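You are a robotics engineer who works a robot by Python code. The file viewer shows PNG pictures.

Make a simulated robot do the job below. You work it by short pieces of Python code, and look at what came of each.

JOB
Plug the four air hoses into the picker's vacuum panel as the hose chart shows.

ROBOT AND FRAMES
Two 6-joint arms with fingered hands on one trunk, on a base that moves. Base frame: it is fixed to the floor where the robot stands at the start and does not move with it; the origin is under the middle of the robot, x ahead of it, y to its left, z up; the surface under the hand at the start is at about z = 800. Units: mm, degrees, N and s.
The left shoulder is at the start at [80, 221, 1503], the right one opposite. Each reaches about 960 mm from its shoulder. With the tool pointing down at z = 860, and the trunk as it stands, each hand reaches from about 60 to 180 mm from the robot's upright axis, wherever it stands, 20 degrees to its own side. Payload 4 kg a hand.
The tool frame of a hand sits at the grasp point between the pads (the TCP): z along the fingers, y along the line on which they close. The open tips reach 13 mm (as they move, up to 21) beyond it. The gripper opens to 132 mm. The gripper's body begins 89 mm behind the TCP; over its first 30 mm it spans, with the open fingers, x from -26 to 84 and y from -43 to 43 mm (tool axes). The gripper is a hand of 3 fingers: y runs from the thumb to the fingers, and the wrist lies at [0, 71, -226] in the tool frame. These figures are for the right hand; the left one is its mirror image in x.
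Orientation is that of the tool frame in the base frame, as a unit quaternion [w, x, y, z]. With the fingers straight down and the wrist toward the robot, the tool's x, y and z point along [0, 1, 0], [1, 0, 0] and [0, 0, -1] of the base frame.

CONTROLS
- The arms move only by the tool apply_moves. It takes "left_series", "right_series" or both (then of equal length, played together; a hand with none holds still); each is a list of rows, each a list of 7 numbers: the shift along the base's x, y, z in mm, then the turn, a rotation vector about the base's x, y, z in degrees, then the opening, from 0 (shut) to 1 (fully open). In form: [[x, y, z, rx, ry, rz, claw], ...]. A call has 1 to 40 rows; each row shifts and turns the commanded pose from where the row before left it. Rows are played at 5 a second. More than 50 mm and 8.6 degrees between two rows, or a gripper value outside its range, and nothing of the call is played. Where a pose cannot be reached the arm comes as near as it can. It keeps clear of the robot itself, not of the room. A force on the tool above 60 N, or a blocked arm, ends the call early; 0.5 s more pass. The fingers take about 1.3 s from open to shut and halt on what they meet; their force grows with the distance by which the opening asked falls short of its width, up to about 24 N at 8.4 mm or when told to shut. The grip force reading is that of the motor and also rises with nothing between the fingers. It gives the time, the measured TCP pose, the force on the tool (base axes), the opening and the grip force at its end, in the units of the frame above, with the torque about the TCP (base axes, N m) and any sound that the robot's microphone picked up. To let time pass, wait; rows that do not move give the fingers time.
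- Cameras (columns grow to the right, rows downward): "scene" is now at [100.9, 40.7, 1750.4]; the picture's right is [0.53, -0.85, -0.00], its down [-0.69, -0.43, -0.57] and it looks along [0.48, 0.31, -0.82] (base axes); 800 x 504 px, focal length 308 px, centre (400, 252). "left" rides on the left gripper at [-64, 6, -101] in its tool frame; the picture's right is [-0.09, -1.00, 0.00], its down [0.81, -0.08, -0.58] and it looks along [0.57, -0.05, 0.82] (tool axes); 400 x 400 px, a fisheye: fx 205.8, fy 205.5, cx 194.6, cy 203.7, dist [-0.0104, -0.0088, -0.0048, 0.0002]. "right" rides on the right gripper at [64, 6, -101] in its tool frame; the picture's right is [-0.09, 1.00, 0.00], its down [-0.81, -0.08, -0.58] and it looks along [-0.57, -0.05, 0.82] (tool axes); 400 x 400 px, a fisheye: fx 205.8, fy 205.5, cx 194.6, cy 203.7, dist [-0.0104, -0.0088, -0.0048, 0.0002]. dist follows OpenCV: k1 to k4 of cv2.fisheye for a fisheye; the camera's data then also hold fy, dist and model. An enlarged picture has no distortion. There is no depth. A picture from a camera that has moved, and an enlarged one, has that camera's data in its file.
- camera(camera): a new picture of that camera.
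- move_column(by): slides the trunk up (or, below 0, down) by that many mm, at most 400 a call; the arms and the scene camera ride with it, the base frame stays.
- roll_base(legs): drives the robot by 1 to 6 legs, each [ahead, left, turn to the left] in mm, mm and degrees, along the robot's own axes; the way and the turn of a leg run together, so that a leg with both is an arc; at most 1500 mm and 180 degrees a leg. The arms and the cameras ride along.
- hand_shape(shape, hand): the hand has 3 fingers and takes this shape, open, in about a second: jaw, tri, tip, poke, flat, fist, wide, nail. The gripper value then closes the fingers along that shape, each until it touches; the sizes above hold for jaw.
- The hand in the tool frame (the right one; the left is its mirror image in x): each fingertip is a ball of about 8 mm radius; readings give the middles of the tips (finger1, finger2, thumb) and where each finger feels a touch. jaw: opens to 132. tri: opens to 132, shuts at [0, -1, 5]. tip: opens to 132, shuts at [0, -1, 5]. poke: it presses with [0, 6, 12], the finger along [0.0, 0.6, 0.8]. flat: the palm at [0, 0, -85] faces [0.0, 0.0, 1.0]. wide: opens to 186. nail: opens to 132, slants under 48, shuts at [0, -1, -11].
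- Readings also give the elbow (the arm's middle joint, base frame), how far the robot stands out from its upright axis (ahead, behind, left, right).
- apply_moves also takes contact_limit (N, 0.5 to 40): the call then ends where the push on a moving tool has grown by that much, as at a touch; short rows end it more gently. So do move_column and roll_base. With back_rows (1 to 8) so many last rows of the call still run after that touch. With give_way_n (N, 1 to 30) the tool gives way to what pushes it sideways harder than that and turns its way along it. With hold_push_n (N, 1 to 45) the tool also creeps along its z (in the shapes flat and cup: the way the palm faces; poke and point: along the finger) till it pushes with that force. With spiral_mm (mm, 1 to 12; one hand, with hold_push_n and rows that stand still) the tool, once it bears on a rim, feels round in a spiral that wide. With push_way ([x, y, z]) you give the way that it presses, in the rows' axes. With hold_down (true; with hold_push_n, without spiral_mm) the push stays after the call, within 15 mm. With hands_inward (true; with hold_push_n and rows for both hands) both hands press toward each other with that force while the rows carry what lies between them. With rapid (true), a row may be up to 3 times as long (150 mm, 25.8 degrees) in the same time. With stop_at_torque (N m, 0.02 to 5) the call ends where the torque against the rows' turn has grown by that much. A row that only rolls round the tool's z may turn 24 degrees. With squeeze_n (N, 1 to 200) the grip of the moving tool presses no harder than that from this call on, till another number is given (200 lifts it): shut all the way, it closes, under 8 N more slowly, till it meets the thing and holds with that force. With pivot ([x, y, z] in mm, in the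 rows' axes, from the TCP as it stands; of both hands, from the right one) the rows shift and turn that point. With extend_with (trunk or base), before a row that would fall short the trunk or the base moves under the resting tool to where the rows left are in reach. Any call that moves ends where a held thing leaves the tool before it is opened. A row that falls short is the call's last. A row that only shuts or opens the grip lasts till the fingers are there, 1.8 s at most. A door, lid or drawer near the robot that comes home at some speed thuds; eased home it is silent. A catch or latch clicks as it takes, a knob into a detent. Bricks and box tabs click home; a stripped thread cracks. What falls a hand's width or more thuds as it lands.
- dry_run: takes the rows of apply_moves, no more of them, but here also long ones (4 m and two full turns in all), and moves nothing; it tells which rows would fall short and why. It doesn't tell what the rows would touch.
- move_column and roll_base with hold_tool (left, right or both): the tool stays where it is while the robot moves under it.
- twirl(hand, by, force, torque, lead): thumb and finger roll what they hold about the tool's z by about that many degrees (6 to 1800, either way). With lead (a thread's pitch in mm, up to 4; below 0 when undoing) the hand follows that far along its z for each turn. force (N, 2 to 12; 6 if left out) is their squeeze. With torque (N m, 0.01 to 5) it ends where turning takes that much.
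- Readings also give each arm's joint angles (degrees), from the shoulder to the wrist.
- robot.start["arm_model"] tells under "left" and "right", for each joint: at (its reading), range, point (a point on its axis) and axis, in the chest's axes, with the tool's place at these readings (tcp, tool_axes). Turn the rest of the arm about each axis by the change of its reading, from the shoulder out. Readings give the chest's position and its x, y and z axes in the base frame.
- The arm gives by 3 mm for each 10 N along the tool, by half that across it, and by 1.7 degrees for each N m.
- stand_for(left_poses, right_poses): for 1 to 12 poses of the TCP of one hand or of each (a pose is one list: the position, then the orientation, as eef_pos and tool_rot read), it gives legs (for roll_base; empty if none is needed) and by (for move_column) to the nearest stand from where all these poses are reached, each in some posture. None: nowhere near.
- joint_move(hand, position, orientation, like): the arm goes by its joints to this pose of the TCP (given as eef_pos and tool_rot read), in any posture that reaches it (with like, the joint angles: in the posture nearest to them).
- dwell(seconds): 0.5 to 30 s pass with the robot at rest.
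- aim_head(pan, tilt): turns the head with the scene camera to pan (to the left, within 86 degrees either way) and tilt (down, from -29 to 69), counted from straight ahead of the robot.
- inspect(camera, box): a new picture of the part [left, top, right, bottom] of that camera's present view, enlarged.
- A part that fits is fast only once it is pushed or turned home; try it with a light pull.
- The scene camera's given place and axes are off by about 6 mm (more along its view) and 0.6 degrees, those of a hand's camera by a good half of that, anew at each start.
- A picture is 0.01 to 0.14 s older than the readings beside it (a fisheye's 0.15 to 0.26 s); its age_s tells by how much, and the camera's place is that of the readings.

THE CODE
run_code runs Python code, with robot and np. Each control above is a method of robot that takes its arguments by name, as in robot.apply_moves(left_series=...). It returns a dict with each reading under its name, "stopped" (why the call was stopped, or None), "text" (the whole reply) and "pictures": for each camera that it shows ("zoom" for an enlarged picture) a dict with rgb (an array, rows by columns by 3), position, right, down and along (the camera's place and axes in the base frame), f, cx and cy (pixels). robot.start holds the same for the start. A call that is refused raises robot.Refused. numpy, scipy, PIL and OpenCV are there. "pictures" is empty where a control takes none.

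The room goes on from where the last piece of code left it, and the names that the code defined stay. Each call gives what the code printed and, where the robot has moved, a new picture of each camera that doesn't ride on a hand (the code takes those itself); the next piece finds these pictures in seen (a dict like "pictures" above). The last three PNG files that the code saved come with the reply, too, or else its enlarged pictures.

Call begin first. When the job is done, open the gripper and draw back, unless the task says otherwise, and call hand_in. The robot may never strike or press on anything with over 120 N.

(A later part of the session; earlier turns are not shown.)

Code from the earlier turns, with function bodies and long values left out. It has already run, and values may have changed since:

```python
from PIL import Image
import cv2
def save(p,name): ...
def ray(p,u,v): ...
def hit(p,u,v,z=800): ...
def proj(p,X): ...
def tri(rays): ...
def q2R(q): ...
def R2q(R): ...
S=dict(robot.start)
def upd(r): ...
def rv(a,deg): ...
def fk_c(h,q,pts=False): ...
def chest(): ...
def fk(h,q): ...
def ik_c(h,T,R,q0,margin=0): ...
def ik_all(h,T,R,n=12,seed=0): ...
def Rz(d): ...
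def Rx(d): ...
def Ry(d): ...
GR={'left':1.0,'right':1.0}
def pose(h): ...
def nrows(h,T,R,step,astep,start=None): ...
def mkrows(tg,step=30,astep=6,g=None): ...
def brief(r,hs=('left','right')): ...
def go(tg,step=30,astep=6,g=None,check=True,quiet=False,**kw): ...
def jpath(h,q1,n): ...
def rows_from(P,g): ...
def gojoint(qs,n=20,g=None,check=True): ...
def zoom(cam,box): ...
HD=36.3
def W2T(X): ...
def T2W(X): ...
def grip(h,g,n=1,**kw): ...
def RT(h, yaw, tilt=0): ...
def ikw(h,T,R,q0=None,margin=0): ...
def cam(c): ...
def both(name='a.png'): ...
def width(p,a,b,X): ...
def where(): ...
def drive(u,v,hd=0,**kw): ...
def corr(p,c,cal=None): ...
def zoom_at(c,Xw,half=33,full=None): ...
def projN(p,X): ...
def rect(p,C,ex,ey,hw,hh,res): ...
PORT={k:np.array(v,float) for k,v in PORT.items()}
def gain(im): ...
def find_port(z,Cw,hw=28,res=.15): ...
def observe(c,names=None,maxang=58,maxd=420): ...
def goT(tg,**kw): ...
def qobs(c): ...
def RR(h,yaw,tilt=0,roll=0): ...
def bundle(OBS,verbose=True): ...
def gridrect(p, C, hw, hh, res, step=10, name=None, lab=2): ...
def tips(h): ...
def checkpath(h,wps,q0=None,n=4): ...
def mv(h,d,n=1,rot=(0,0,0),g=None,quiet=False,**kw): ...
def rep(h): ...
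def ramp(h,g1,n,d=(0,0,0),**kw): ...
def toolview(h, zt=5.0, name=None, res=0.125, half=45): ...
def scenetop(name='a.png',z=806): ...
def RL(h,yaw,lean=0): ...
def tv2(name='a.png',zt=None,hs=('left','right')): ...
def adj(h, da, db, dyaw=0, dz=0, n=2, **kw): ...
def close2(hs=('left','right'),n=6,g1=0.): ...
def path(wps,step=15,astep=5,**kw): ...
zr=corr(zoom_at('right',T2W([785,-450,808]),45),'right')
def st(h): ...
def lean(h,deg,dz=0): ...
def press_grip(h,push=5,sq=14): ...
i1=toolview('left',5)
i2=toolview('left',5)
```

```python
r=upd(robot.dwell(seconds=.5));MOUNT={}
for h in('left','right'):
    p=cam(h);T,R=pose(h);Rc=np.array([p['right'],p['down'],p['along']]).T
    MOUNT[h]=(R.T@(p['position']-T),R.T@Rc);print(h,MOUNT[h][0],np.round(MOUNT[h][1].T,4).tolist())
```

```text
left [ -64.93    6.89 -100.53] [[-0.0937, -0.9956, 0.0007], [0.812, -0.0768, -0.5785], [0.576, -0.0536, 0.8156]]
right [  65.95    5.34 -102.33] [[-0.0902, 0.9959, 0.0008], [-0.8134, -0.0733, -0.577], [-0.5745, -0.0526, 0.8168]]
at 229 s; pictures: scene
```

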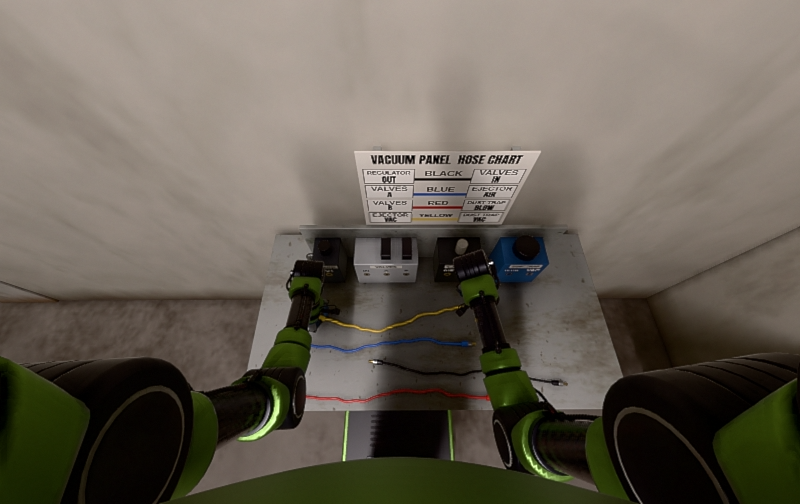

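```python
def ortho(M):
    U,_,Vt=np.linalg.svd(M);return U@Vt
MOUNT={'right':(np.array([64.3,6,-101.]),ortho(np.array([[-.092,.9958,0],[-.8127,-.075,-.5778],[-.5752,-.0531,.8162]]).T)),
       'left':(np.array([-64.3,6,-101.]),ortho(np.array([[-.092,-.9958,0],[.8127,-.075,-.5778],[.5752,-.0531,.8162]]).T))}
def cpose(h,p=None):
    p=p or cam(h);Rc=np.array([p['right'],p['down'],p['along']]).T
    R=ortho(Rc)@MOUNT[h][1].T;return np.array(p['position'])-R@MOUNT[h][0],R
def toolview(h,zt=5.,name=None,res=.125,half=50,ret=False):
    full=cam(h);T,R=cpose(h,full);s=-1 if h=='right' else 1
    if zt is None: zt=(T[2]-808.3)/-R[2,2]
    ea=R[:,0]*s; C=T+R[:,2]*zt+ea*10
    z=corr(zoom_at(h,C,half,full),h)
    er=np.cross(ea,-R[:,2])
    im=gain(rect(z,C,er,-ea,30,40,res)).copy();H,W=im.shape[:2]
    for a in range(-30,51,5):
        y=int(round((H-1)/2-(a-10)/res))
        if a%10==0: cv2.putText(im,str(a),(2,y+4),0,.4,(0,255,255),1)
        for b in range(-25,26,5):
            cv2.circle(im,(int(round((W-1)/2+b/res)),y),2 if (b==0 or a==0) else 1,(0,255,255),-1)
    if name: Image.fromarray(im).save(name)
    return im
def tv2(name='a.png',zt=None,hs=('left','right')):
    Image.fromarray(np.hstack([toolview(h,zt) for h in hs])).save(name)
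mv('left',[-3,30,0],6)
upd(robot.dwell(seconds=.5))
zr=corr(zoom_at('right',T2W([785,-455,808]),55),'right');gridrect(zr,[785,-455,808.3],50,35,.125,name='a.png');
```

```text
left T [728.36  75.69 823.2 ] F [ 0.84 -0.37 -1.4 ] Tq [ 0.02  0.02 -0.04] w 12.7 gf 13.9
  > left_touch: [[-12.2, 8.4, 4.9], [10.8, 7.1, 5.9], [0.2, -7.8, 4.1]]
at 231 s; pictures: scene, a.png
```

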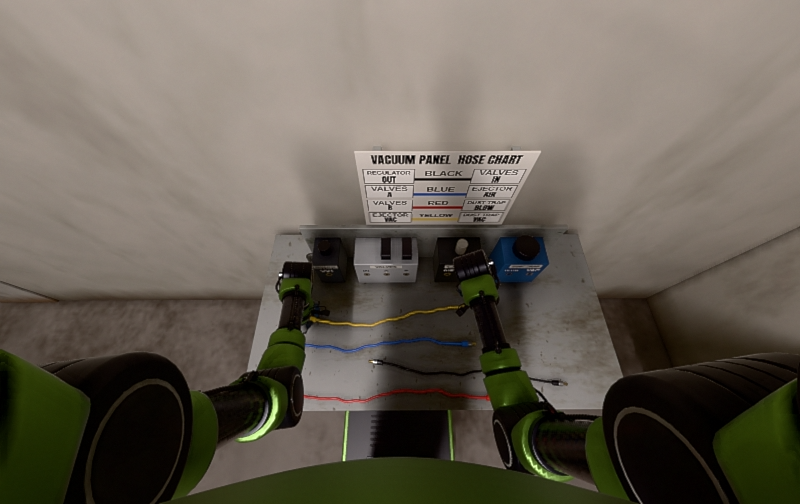

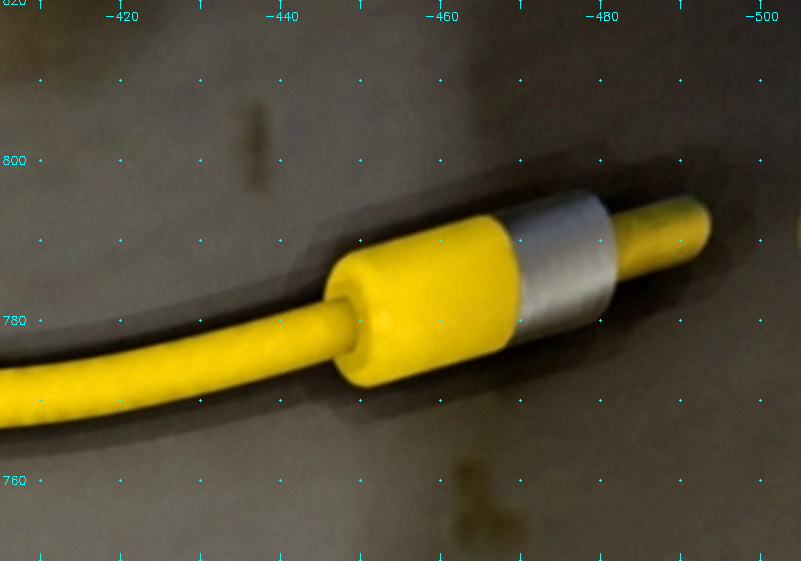

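```python
def RG(h,yaw,ln=4): return RT(h,yaw)@Rx(-ln)   # tool z turned toward +y: thumb lower
goT({'right':([778,-459,865],RG('right',20,10))},g={'right':.24},step=12)
goT({'right':([782,-459.6,832],RG('right',15,4))},step=8)
upd(robot.dwell(seconds=.6));print(tips('right'));tv2(hs=['right'])
```

```text
right pos [897.7, 89.9, 864.5] F [0.7, 0.3, -0.6] Tq [0.02, 0.02, -0.03] w 32.4 gf 0.0 q [3, 2, 0, 76, -12, -106, -24]
  > left_touch: [[-11.3, 8.0, 4.5], [10.7, 6.7, 5.7], [0.2, -8.5, 4.0]]
right pos [902.8, 92.1, 832.8] F [0.0, -0.8, 0.2] Tq [-0.02, -0.03, 0.02] w 32.4 gf 0.1 q [2, 10, 0, 60, -11, -104, -17]
  > left_touch: [[-11.8, 7.9, 5.2], [11.7, 7.6, 5.5], [0.8, -8.0, 3.9]]
[[ 802.24 -442.52  828.95]
 [ 808.75 -465.42  829.7 ]
 [ 758.76 -467.03  826.56]]
at 235 s; pictures: scene, a.png
```

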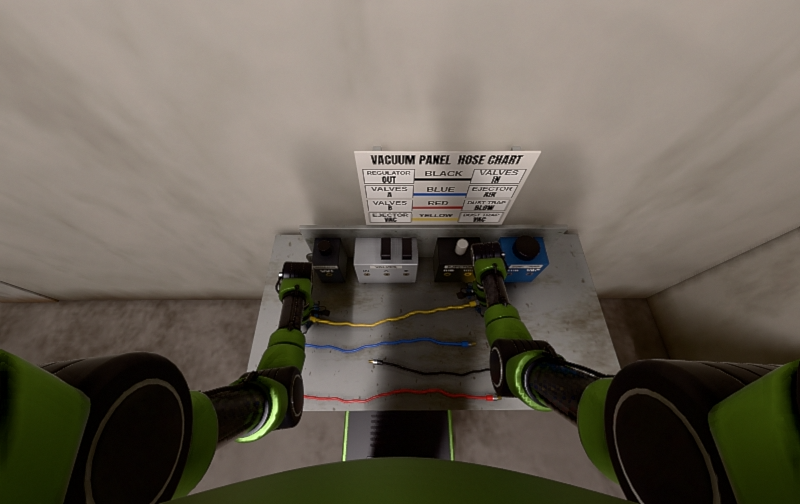

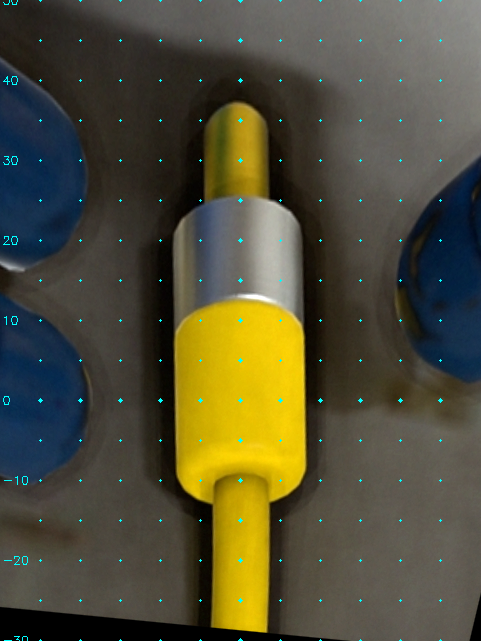

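```python
def down(h,d,da=0,db=0,dyaw=0,n=4,**kw):
    T,R=pose(h);s=-1 if h=='right' else 1;ea=R[:,0]*s;er=np.cross(ea,-R[:,2])
    return mv(h,W2T(ea*da+er*db+R[:,2]*d),n,rot=(0,0,dyaw),quiet=True,**kw)
down('right',15,1.5);upd(robot.dwell(seconds=.5));i0=toolview('right',None)
press_grip('right');i1=toolview('right',5)
mv('right',[0,0,10],4,quiet=True);upd(robot.dwell(seconds=5));st('right')
i2=toolview('right',5);i3=toolview('left',5);Image.fromarray(np.hstack([i0,i1,i2,i3])).save('a.png')
```

```text
right T [ 783.24 -460.57  818.3 ] F [-0.14 -0.02 -0.5 ] Tq [0.01 0.   0.03] w 19.1 gf 0.1
  > left_touch: [[-12.4, 7.5, 4.3], [10.5, 7.0, 6.0], [-0.1, -7.8, 4.2]]
right [ 785.08 -460.43  815.8 ] F [-1.77 -1.06  4.  ] w 19.8 gf 0.2 tips [[12.0, 17.1, 5.0], [-12.0, 17.8, 4.8], [0.0, -19.5, 4.3]] ['right_touch: [-, -, [0.5, -21.1, 14.9]]'] 
right [ 785.34 -460.75  816.2 ] F [-0.38 -0.34  5.7 ] w 12.7 gf 13.8 tips [[12.0, 12.8, 4.6], [-12.4, 13.0, 4.7], [0.1, -14.8, 2.6]] ['right_touch: [[10.9, 7.9, 5.8], [-12.4, 8.7, 4.9], [0.8, -9.6, 5.9]]'] 
right [ 784.46 -462.46  821.  ] F [ 0.16  0.38 -0.1 ] w 12.5 gf 14.1 tips [[12.0, 12.8, 4.6], [-12.4, 13.0, 4.7], [0.1, -14.8, 2.6]] ['right_touch: [[11.3, 6.8, 4.5], [-12.3, 7.6, 5.0], [0.5, -7.6, 6.2]]']
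at 248 s; pictures: scene, a.png
```

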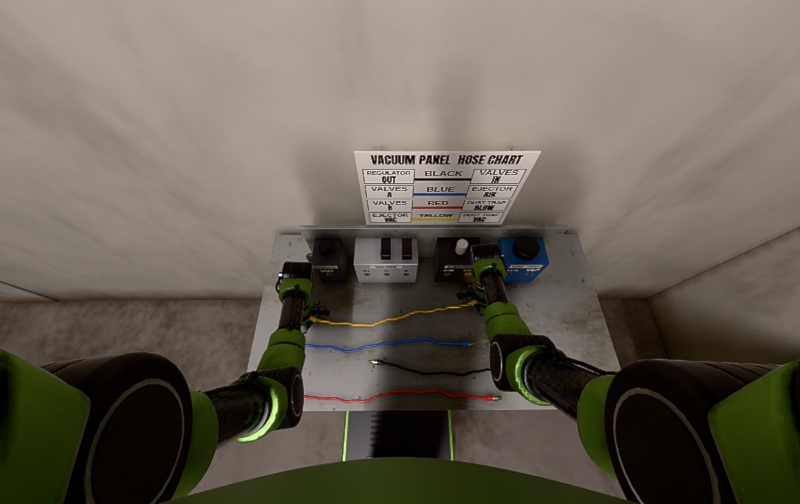

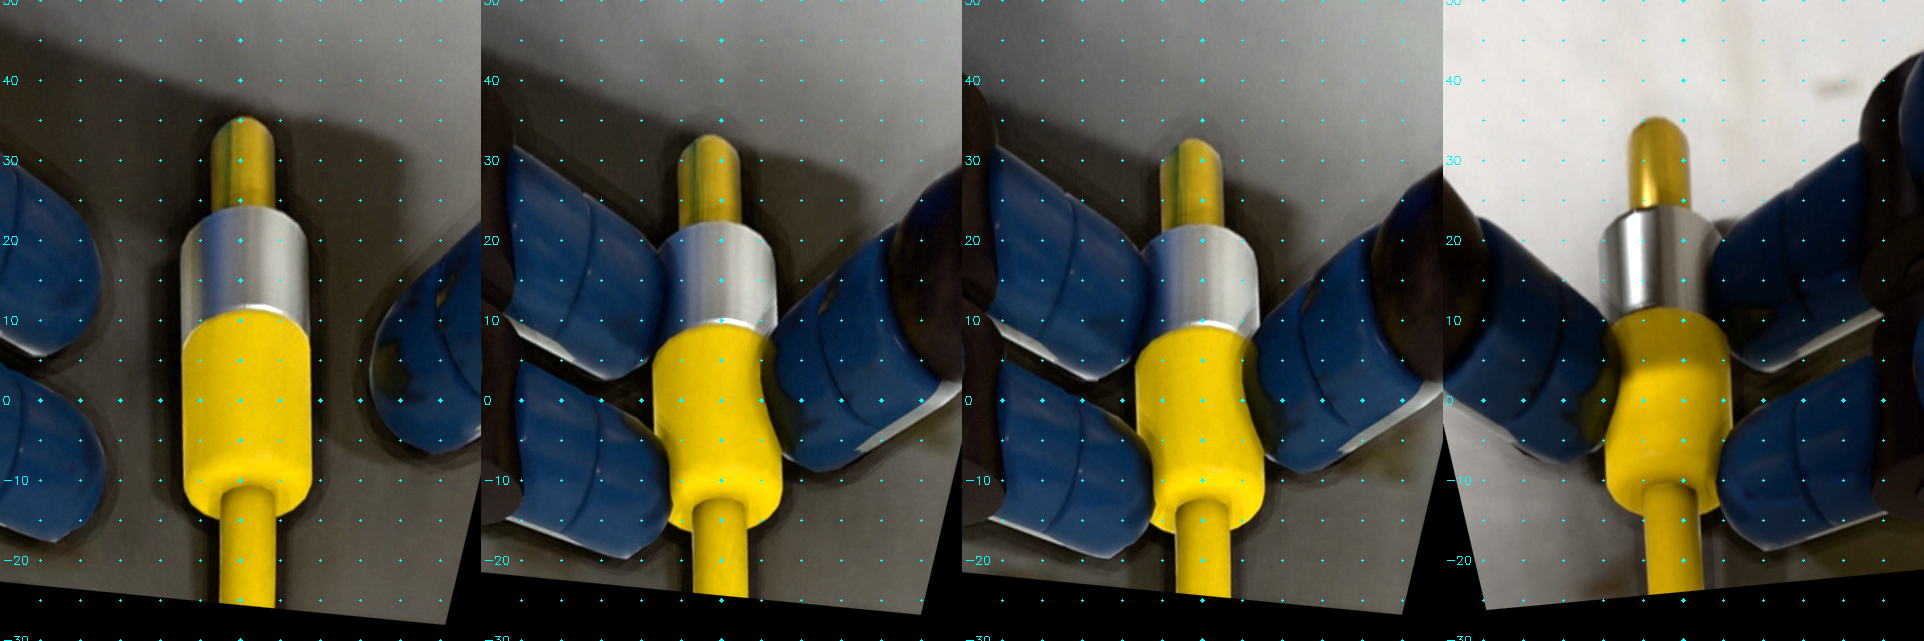

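```python
def ctool(h):
    T,R=cpose(h);Rt=Rz(-HD)@R
    print(h,'camT',W2T(T),'z axis',np.degrees(Rt[:2,2]),'yaw',np.degrees(np.arctan2(Rt[1,1],Rt[0,1])))
ctool('left');ctool('right')
mv('right',[0,0,-6],4,quiet=True,contact_limit=4);ramp('right',0.18,2);mv('right',[0,0,4],1,quiet=True)
lean('right',-5);down('right',0,-1,-1,n=1);upd(robot.dwell(seconds=.5));ctool('right');i0=toolview('right',None)
def press_grip(h,push=7,sq=14):
    ramp(h,0.145,2)
    upd(robot.apply_moves(**{h+'_series':[[0,0,0,0,0,0,GR[h]]]*8},hold_push_n=push));st(h)
    GR[h]=0.
    upd(robot.apply_moves(**{h+'_series':[[0,0,0,0,0,0,0.]]*4},hold_push_n=push,squeeze_n=sq));st(h);ctool(h)
press_grip('right');i1=toolview('right',5)
mv('right',[0,0,12],4,quiet=True);upd(robot.dwell(seconds=3));st('right')
i2=toolview('right',5);Image.fromarray(np.hstack([i0,i1,i2])).save('a.png')
```

```text
left camT [727.34  73.95 821.94] z axis [ 3.72 -0.82] yaw -12.603109617276457
right camT [ 782.8  -460.11  822.96] z axis [3.84 1.18] yaw 14.87778178700314
right T [ 785.09 -461.43  816.6 ] F [ 0.46  0.28 -0.1 ] Tq [-0.01 -0.01 -0.03] w 23.5 gf 0.1
  > left_touch: [[-12.0, 7.5, 5.8], [10.8, 6.6, 6.1], [-0.3, -7.8, 3.7]]
right camT [ 783.52 -459.49  821.15] z axis [-0.93 -0.19] yaw 14.963222476805232
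right T [ 785.87 -459.53  820.4 ] F [-0.33 -0.62  0.3 ] Tq [ 0.    0.   -0.02] w 19.6 gf 0.0
  > left_touch: [[-11.1, 8.7, 5.4], [10.9, 6.9, 5.8], [-0.2, -8.0, 5.2]]
right [ 786.98 -460.22  813.6 ] F [-0.86  0.01  7.1 ] w 19.8 gf 0.0 tips [[12.0, 17.2, 4.6], [-11.4, 17.5, 4.7], [-0.1, -17.0, 3.8]] ['right_touch: [[12.9, 16.0, 14.0], [-10.2, 15.8, 13.9], [1.4, -20.5, 13.5]]'] 
right [ 786.15 -459.98  815.  ] F [0.39 1.2  4.3 ] w 12.8 gf 14.2 tips [[12.4, 13.5, 4.0], [-11.6, 13.1, 4.6], [0.7, -14.5, 3.7]] ['right_touch: [[12.2, 8.4, 6.4], [-11.6, 8.9, 6.8], [0.5, -8.6, 5.1]]'] 
right camT [ 785.41 -458.82  814.13] z axis [-0.79 -0.24] yaw 14.945758529192927
right [ 784.76 -460.7   824.5 ] F [-0.46 -0.28 -0.2 ] w 12.7 gf 14.4 tips [[12.4, 13.5, 4.0], [-12.1, 13.4, 5.6], [0.2, -14.1, 3.5]] ['right_touch: [[12.2, 8.3, 6.2], [-12.1, 8.0, 5.4], [0.3, -7.5, 5.1]]']
at 262 s; pictures: scene, a.png
```

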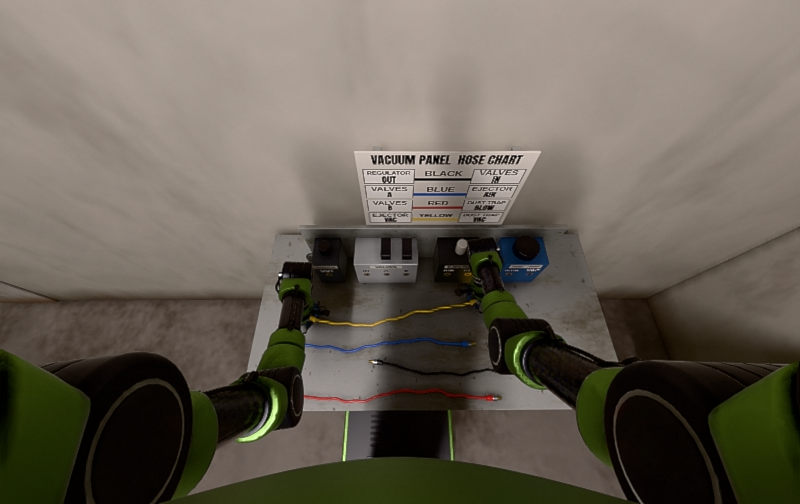

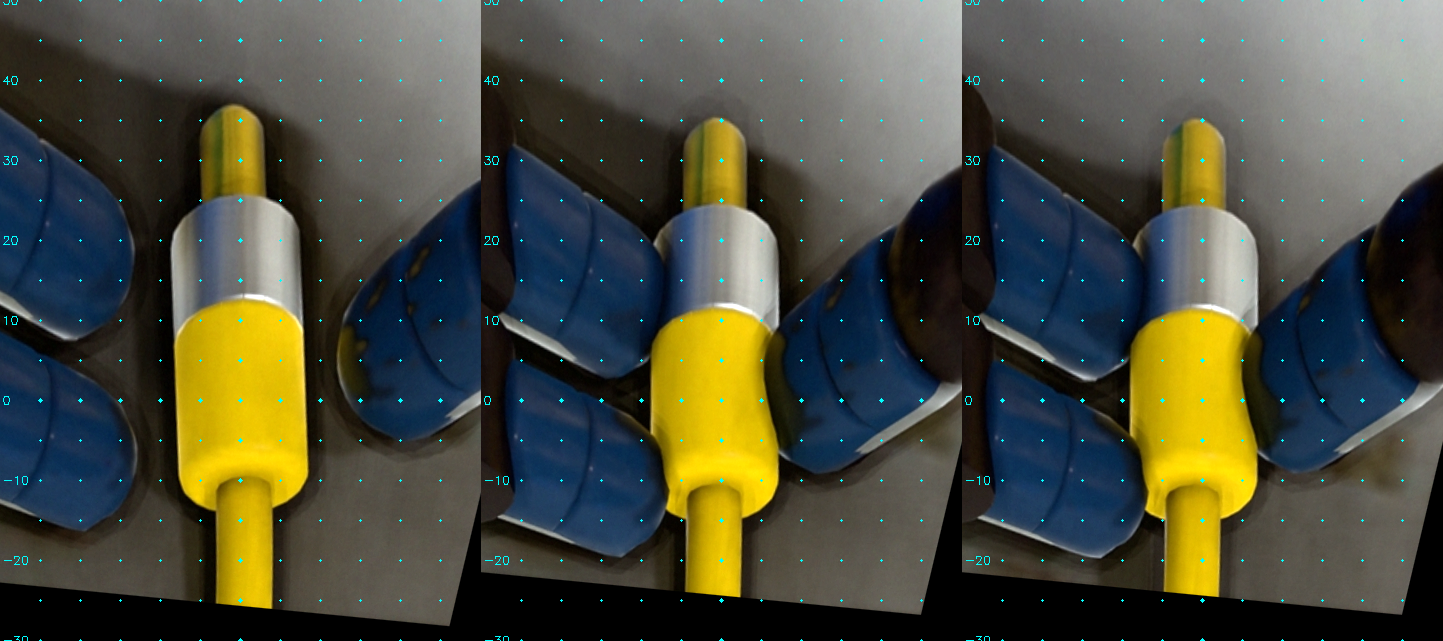

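```python
path([{'left':([735,50,845],RL('left',-22,6)),'right':([778,-450,845],RL('right',22,6))},
      {'left':([750,5,880],RL('left',-45,10)),'right':([768,-425,880],RL('right',45,10))}],step=12,astep=4)
upd(robot.dwell(seconds=2));st('left');st('right');tv2('a.png',zt=5)
```

```text
left [735.66  49.98 843.9 ] F [-0.32  0.24 -0.9 ] 12.6 14.1 [   2.   -2.   76.  -15. -105.  -22.]
right [ 779.1  -450.33  845.  ] F [-0.11 -0.66 -0.3 ] 12.9 13.9 [  -1.    6.   67.  -14. -105.  -20.]
left [750.01   4.82 882.  ] F [-0.48 -0.14 -0.2 ] 12.6 14.3 [ -10.   -5.   86.  -24. -105.  -34.]
right [ 768.01 -423.7   880.5 ] F [-0.21 -0.96 -0.3 ] 12.9 14.3 [  -9.   -2.   83.  -24. -104.  -35.]
left [749.79   4.86 882.  ] F [-0.04  0.28 -0.6 ] w 12.6 gf 14.2 tips [[-11.9, 13.0, 4.3], [11.8, 11.8, 4.4], [-0.4, -14.0, 3.0]] ['left_touch: [[-11.9, 6.0, 4.3], [10.3, 7.6, 6.5], [-0.5, -7.6, 4.2]]'] 
right [ 767.63 -423.55  880.8 ] F [0.16 0.38 0.1 ] w 12.9 gf 14.3 tips [[12.0, 13.5, 4.2], [-12.4, 12.8, 4.6], [-0.2, -13.8, 3.9]] ['right_touch: [[13.2, 7.8, 4.9], [-11.1, 8.3, 4.5], [-0.1, -8.5, 5.3]]']
at 267 s; pictures: scene, a.png
```

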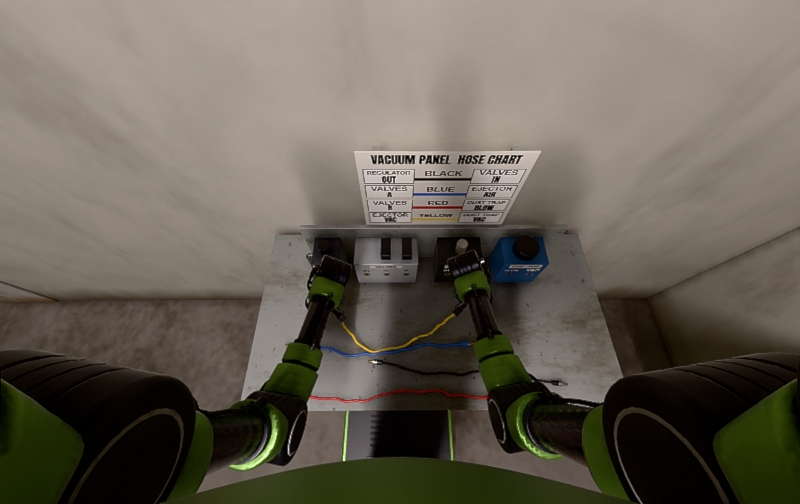

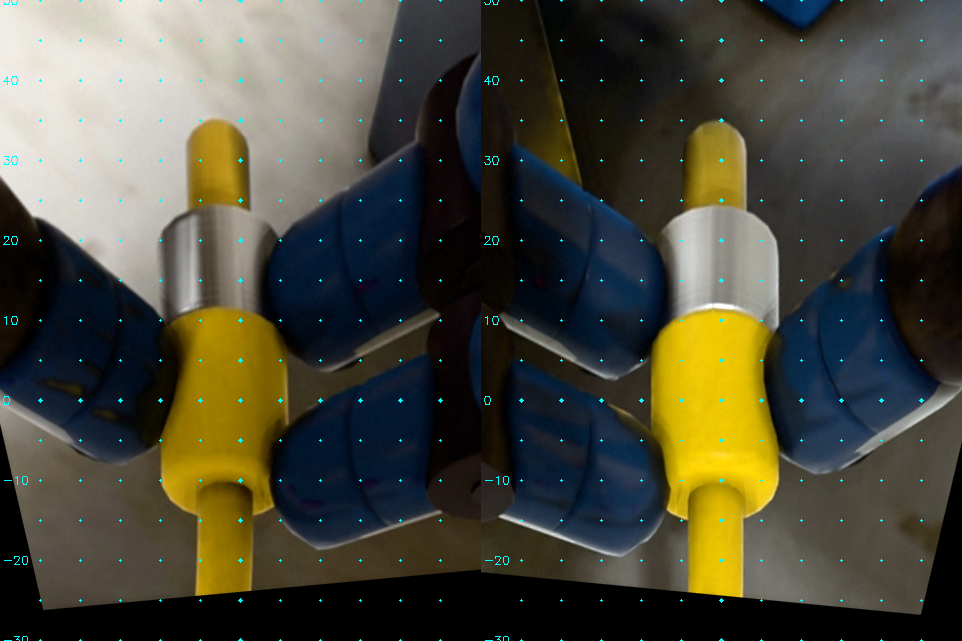

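```python
path([{'left':([775,5,940],RL('left',-50,14)),'right':([775,-425,940],RL('right',50,14))},
      {'left':([785,-15,1000],RL('left',-70,12)),'right':([785,-405,1000],RL('right',70,12))},
      {'left':([790,-40,1010],RL('left',-90,4)),'right':([790,-380,1010],RL('right',90,4))}],step=12,astep=4)
upd(robot.dwell(seconds=1));st('left');st('right');tv2('a.png',zt=5);zz=scenetop('b.png')
```

```text
left [775.07   4.65 938.6 ] F [-0.59  0.55 -0.7 ] 12.5 13.7 [ -10.   -6.   96.  -28. -108.  -40.]
right [ 774.52 -424.64  940.6 ] F [ 1.02 -0.13  0.1 ] 12.9 14.0 [ -10.   -6.   97.  -28. -108.  -41.]
left [786.73 -14.96 999.8 ] F [ 0.4 -0.3  0.7] 12.5 14.3 [ -16.   -5.  105.  -38. -111.  -60.]
right [ 784.93 -405.23  998.5 ] F [ 1.07  0.95 -0.1 ] 12.0 14.5 [ -15.   -5.  105.  -37. -110.  -61.]
left [ 787.48  -39.95 1010.5 ] F [ 0.16 -0.12 -0.5 ] 12.5 13.7 [ -20.   -2.  104.  -41. -109.  -80.]
right [ 789.84 -381.66 1010.2 ] F [-0.13 -0.52 -0.2 ] 12.0 13.8 [ -19.   -2.  104.  -41. -107.  -81.]
left [ 787.54  -39.87 1010.5 ] F [-0.36 -0.48 -1.1 ] w 12.5 gf 14.3 tips [[-11.9, 13.0, 4.3], [11.8, 11.8, 4.4], [-0.4, -14.0, 3.0]] ['left_touch: [[-11.5, 8.0, 5.6], [10.8, 7.6, 6.2], [-0.5, -8.0, 4.2]]'] 
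right [ 789.79 -381.38 1010.4 ] F [-0.5 -0.  -0.2] w 12.3 gf 14.0 tips [[12.6, 13.0, 5.0], [-12.4, 12.8, 4.6], [-0.2, -13.8, 3.9]] ['right_touch: [[12.7, 7.7, 3.8], [-11.4, 7.8, 5.2], [-1.1, -8.0, 5.6]]']
at 274 s; pictures: scene, a.png, b.png
```

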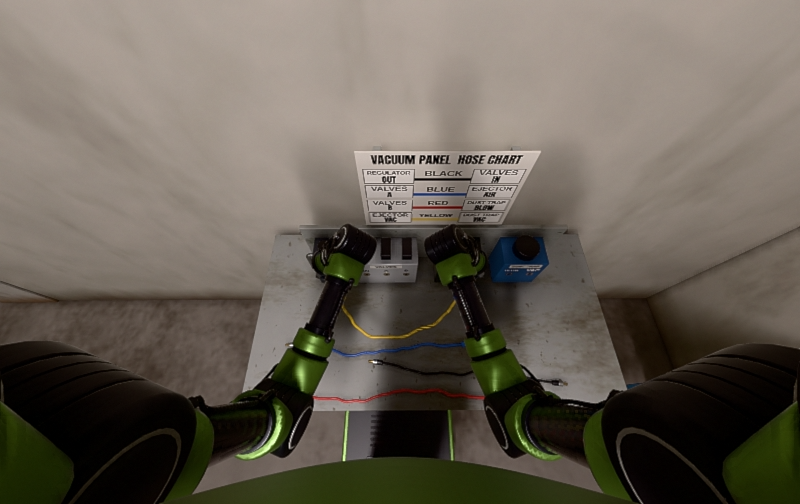

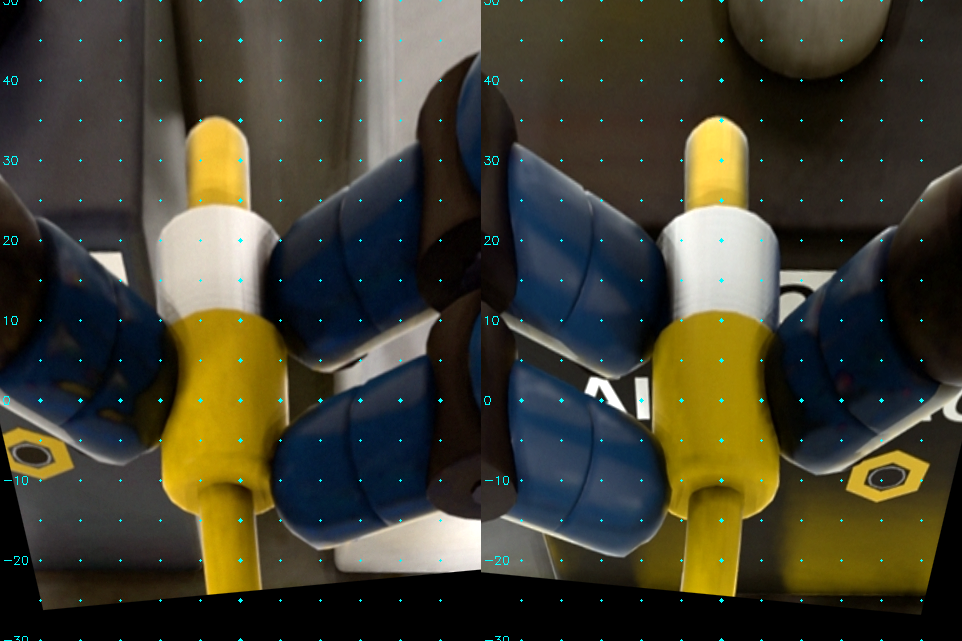

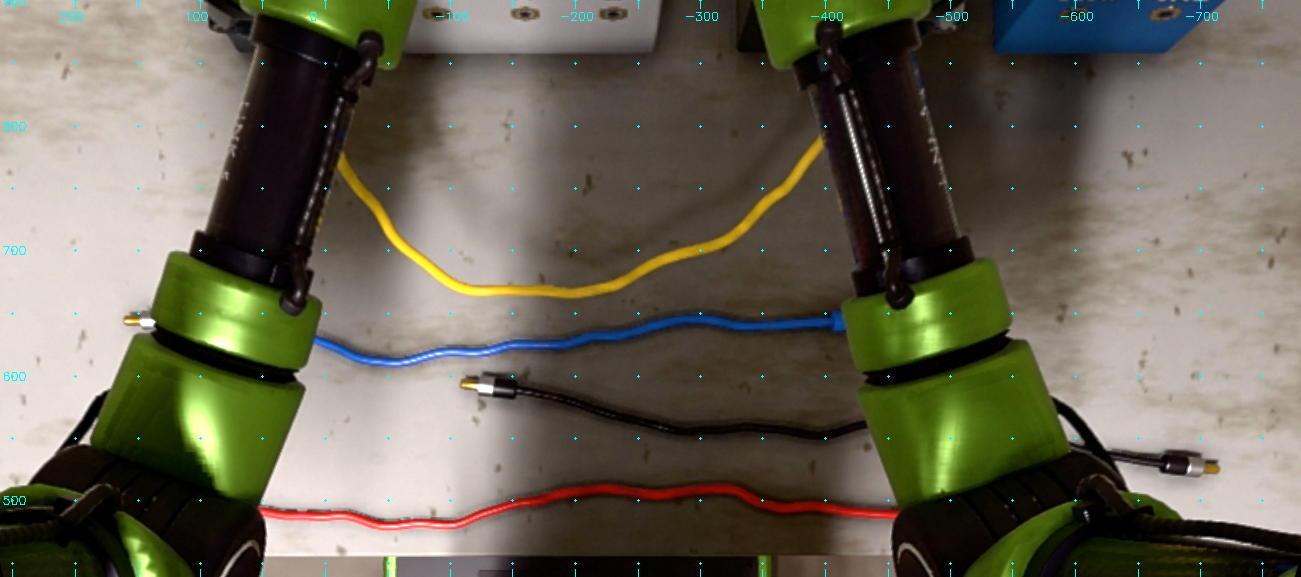

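```python
drive(310,-500)
path([{'left':([775,-435,1000],RL('left',-90,2)),'right':([765,-775,1000],RL('right',90,2))},
      {'left':([790,-435,882],RL('left',-90,0)),'right':([775,-775,890],RL('right',90,0))}],step=15)
upd(robot.dwell(seconds=1));st('left');st('right');a,b=both('a.png');zz=scenetop('b.png')
```

```text
robot (array([ 308.68, -506.79]), -0.09999999999999432) None [ 751.8  -338.34 1008.7 ] [ 755.44 -679.5  1010.3 ]
left [ 774.84 -438.39 1001.3 ] F [ 0.14 -0.48 -0.8 ] 12.5 14.3 [ -31.    8.   90.  -39. -114.  -70.]
right [ 764.3  -778.58  999.2 ] F [-0.63 -0.53 -0.7 ] 12.3 14.3 [ -4.  -3. 102. -40. -98. -92.]
left [ 790.91 -435.43  882.4 ] F [ 0.13  0.52 -1.1 ] 12.5 14.4 [-29.  15.  61. -35. -97. -59.]
right [ 775.07 -773.21  890.6 ] F [ 0.52 -0.13 -0.6 ] 12.3 14.2 [ -4.   2.  79. -40. -86. -81.]
left [ 790.53 -435.28  882.6 ] F [ 0.14  0.02 -0.4 ] w 12.5 gf 14.1 tips [[-11.9, 13.0, 4.3], [11.8, 11.8, 4.4], [-0.4, -14.0, 3.0]] ['left_touch: [[-11.4, 8.5, 4.7], [10.2, 6.8, 5.6], [0.5, -8.4, 3.9]]'] 
right [ 774.65 -773.27  890.8 ] F [-0.96 -0.29  1.2 ] w 12.3 gf 14.2 tips [[12.6, 13.0, 5.0], [-12.4, 12.8, 4.6], [-0.2, -13.8, 3.9]] ['right_touch: [[12.9, 7.4, 5.1], [-12.2, 6.6, 5.1], [-0.5, -7.7, 4.8]]']
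at 282 s; pictures: scene, a.png, b.png
```

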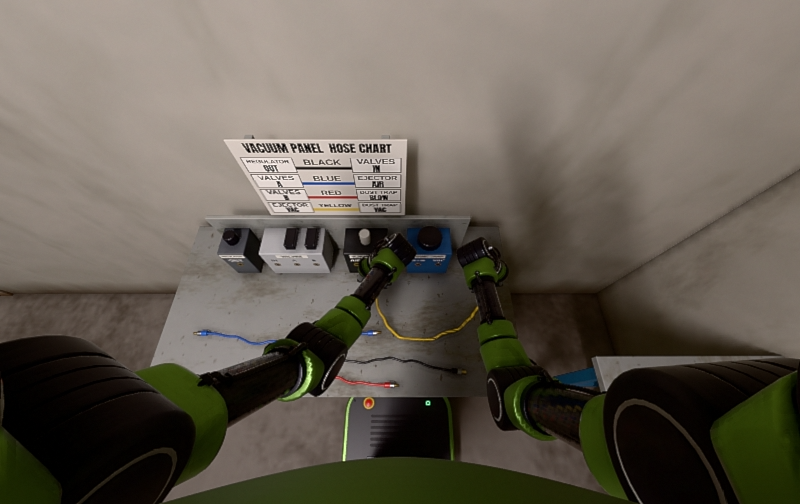

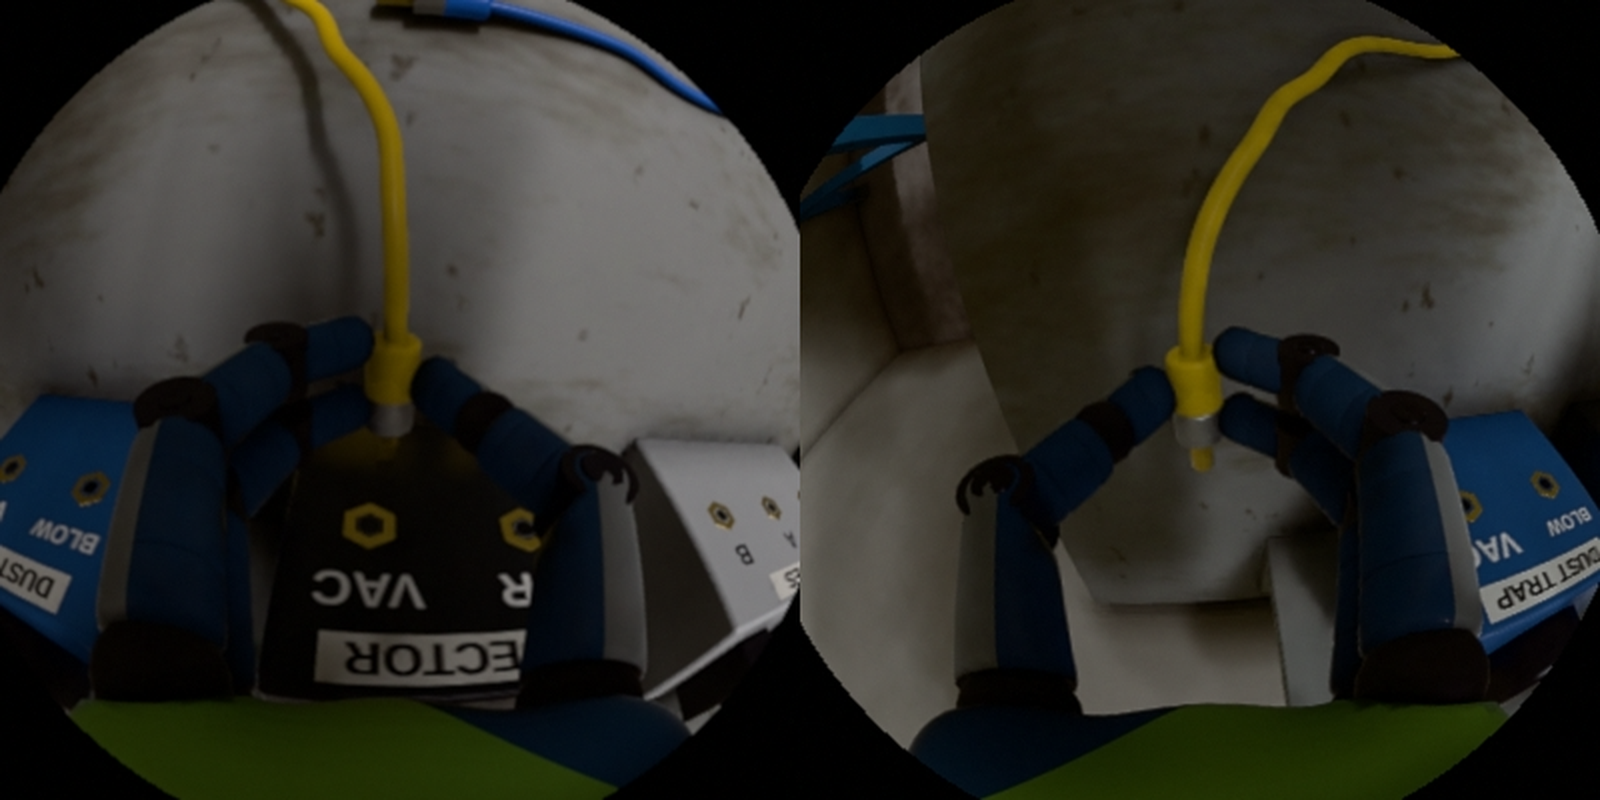

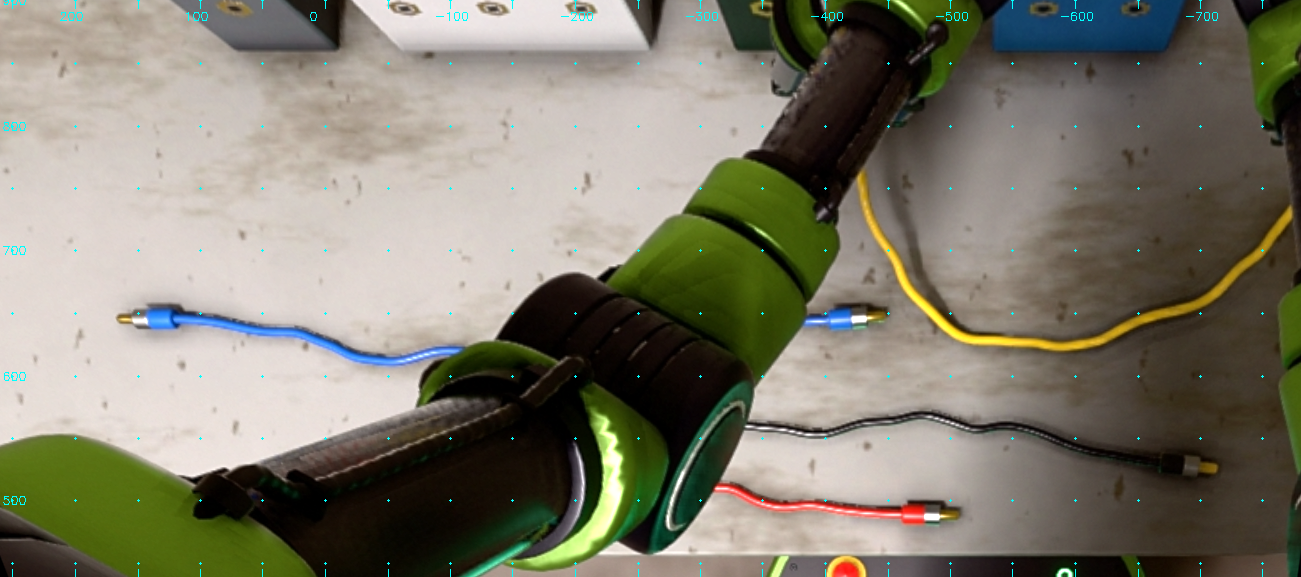

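```python
PLUG={'left':dict(a=35,b=-2.9,z=5.8,sk=-1.2),'right':dict(a=35,b=-0.5,z=5.8,sk=0)}
def tipW(h,T,R):
    s=-1 if h=='right' else 1;ea=R[:,0]*s;er=np.cross(ea,-R[:,2]);P=PLUG[h]
    return T+ea*P['a']+er*P['b']+R[:,2]*P['z'],ea*np.cos(np.radians(P['sk']))+er*np.sin(np.radians(P['sk']))
def sight(h,k,name='a.png',find=True):
    full=cam(h);T,R=cpose(h,full);X=T2W(PORT[k]);tp,d=tipW(h,T,R)
    z=corr(zoom_at(h,(X+tp)/2,45,full),h);out=None
    dT=W2T(d);print('tip',W2T(tp),'dir yaw,pitch',np.degrees(dT[1:]))
    if find:
        uv,sy,dia,Xw=find_port(z,X,hw=20);out=W2T(Xw)-W2T(tp)
        print('port seen',W2T(Xw),'vs map',W2T(Xw)-PORT[k],'score',round(sy,2),'dia',round(dia,2),'port-tip',out)
    im=cv2.resize(gain(z['rgb']),None,fx=2,fy=2,interpolation=cv2.INTER_CUBIC)
    for P,c in((tp,(255,0,0)),(X,(0,255,0))):
        u,v=proj(z,P)*2;cv2.drawMarker(im,(int(u),int(v)),c,cv2.MARKER_CROSS,12,1)
    if name: Image.fromarray(im[::-1,::-1]).save(name)
    return out,dT
d,dT=sight('left','EVAC')
```

```text
tip [ 824.36 -431.62  876.92] dir yaw,pitch [ 1.33 -0.31]
port seen [ 861.63 -434.52  877.31] vs map [0.   0.66 1.53] score 0.63 dia 8.84 port-tip [37.28 -2.9   0.39]
at 282 s; pictures: a.png
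```

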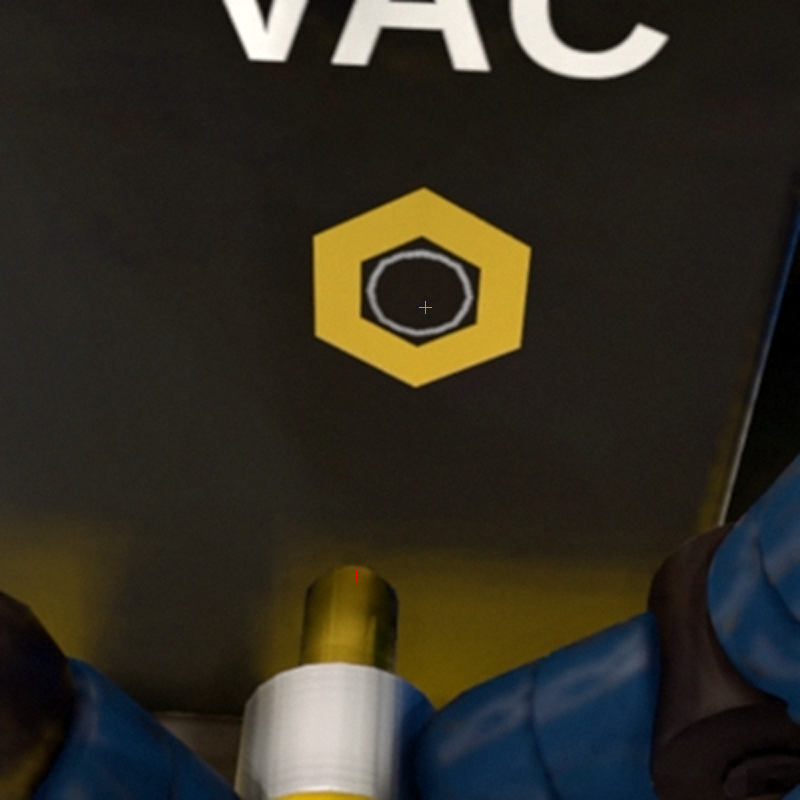

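```python
def mvp(h,d,rot=(0,0,0),n=3,**kw):
    # shift and turn about the plug tip
    T,R=pose(h);tp,_=tipW(h,T,R)
    return mv(h,d,n,rot=rot,pivot=[float(x) for x in tp-T],quiet=True,**kw)
mvp('left',[30,-2.9,-0.3],rot=(0,-0.3,-1.3),n=6);upd(robot.dwell(seconds=.7));st('left')
d,dT=sight('left','EVAC')
```

```text
left [ 820.76 -434.66  883.2 ] F [ 0.26  0.18 -0.6 ] w 12.5 gf 14.1 tips [[-11.9, 13.0, 4.3], [11.8, 11.8, 4.4], [-0.4, -14.0, 3.0]] ['left_touch: [[-11.8, 8.1, 4.7], [10.9, 6.7, 6.2], [0.3, -8.7, 4.0]]'] 
tip [ 855.83 -432.84  876.37] dir yaw,pitch [-0.16 -0.13]
port seen [ 861.63 -433.71  877.19] vs map [0.   1.47 1.42] score 0.6 dia 8.97 port-tip [ 5.81 -0.87  0.82]
at 284 s; pictures: scene, a.png
```

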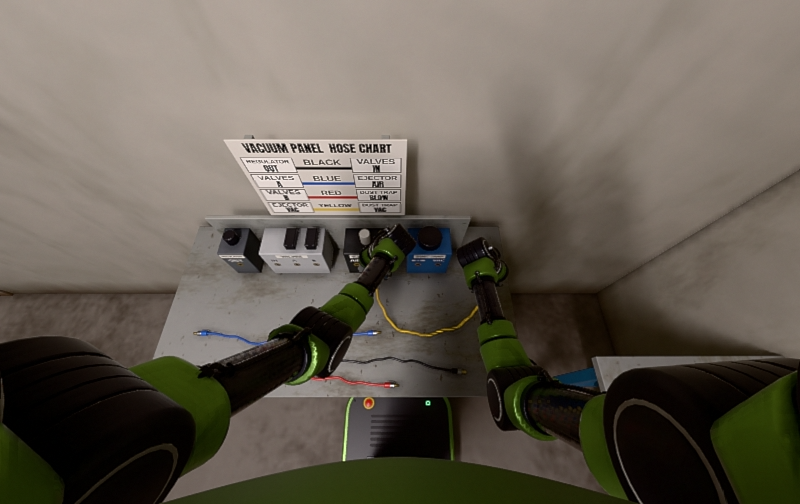

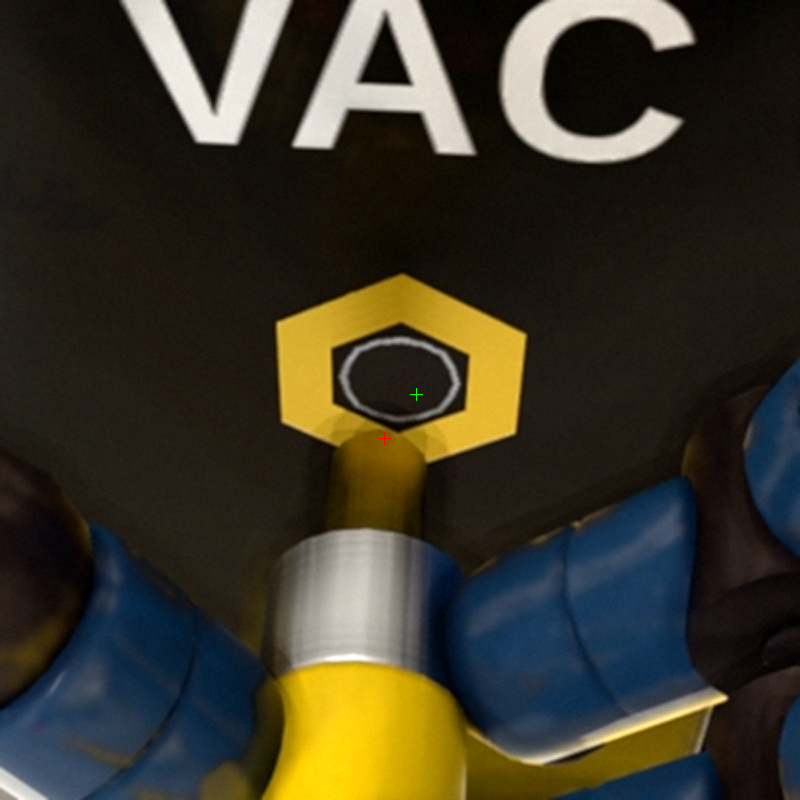

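```python
mv('left',[2,-0.7,0.6],2,quiet=True);upd(robot.dwell(seconds=.6));d,dT=sight('left','EVAC','a.png')
mv('left',[12,0,0],12,quiet=True,contact_limit=4);st('left');upd(robot.dwell(seconds=.6));st('left')
d,dT=sight('left','EVAC','b.png',find=False)
```

```text
tip [ 856.52 -434.03  876.71] dir yaw,pitch [-0.28 -0.17]
port seen [ 861.63 -434.41  876.74] vs map [0.   0.77 0.96] score 0.58 dia 9.11 port-tip [ 5.12 -0.38  0.03]
left [ 832.36 -436.6   881.9 ] F [-2.12 -0.18 -0.5 ] w 12.5 gf 14.1 tips [[-11.9, 13.0, 4.3], [11.8, 11.8, 4.4], [-0.4, -14.0, 3.0]] ['left_touch: [[-12.8, 7.1, 4.8], [11.8, 6.9, 6.3], [0.1, -8.3, 4.4]]'] 
left [ 832.64 -436.56  882.  ] F [-2.75  0.65  0.  ] w 12.5 gf 13.7 tips [[-11.9, 13.0, 4.3], [11.8, 11.8, 4.4], [-0.4, -14.0, 3.0]] ['left_touch: [[-12.3, 8.3, 4.8], [11.9, 7.3, 6.3], [0.5, -7.6, 4.1]]'] 
tip [ 867.38 -435.12  876.38] dir yaw,pitch [-0.29 -0.07]
at 289 s; pictures: scene, a.png, b.png
```

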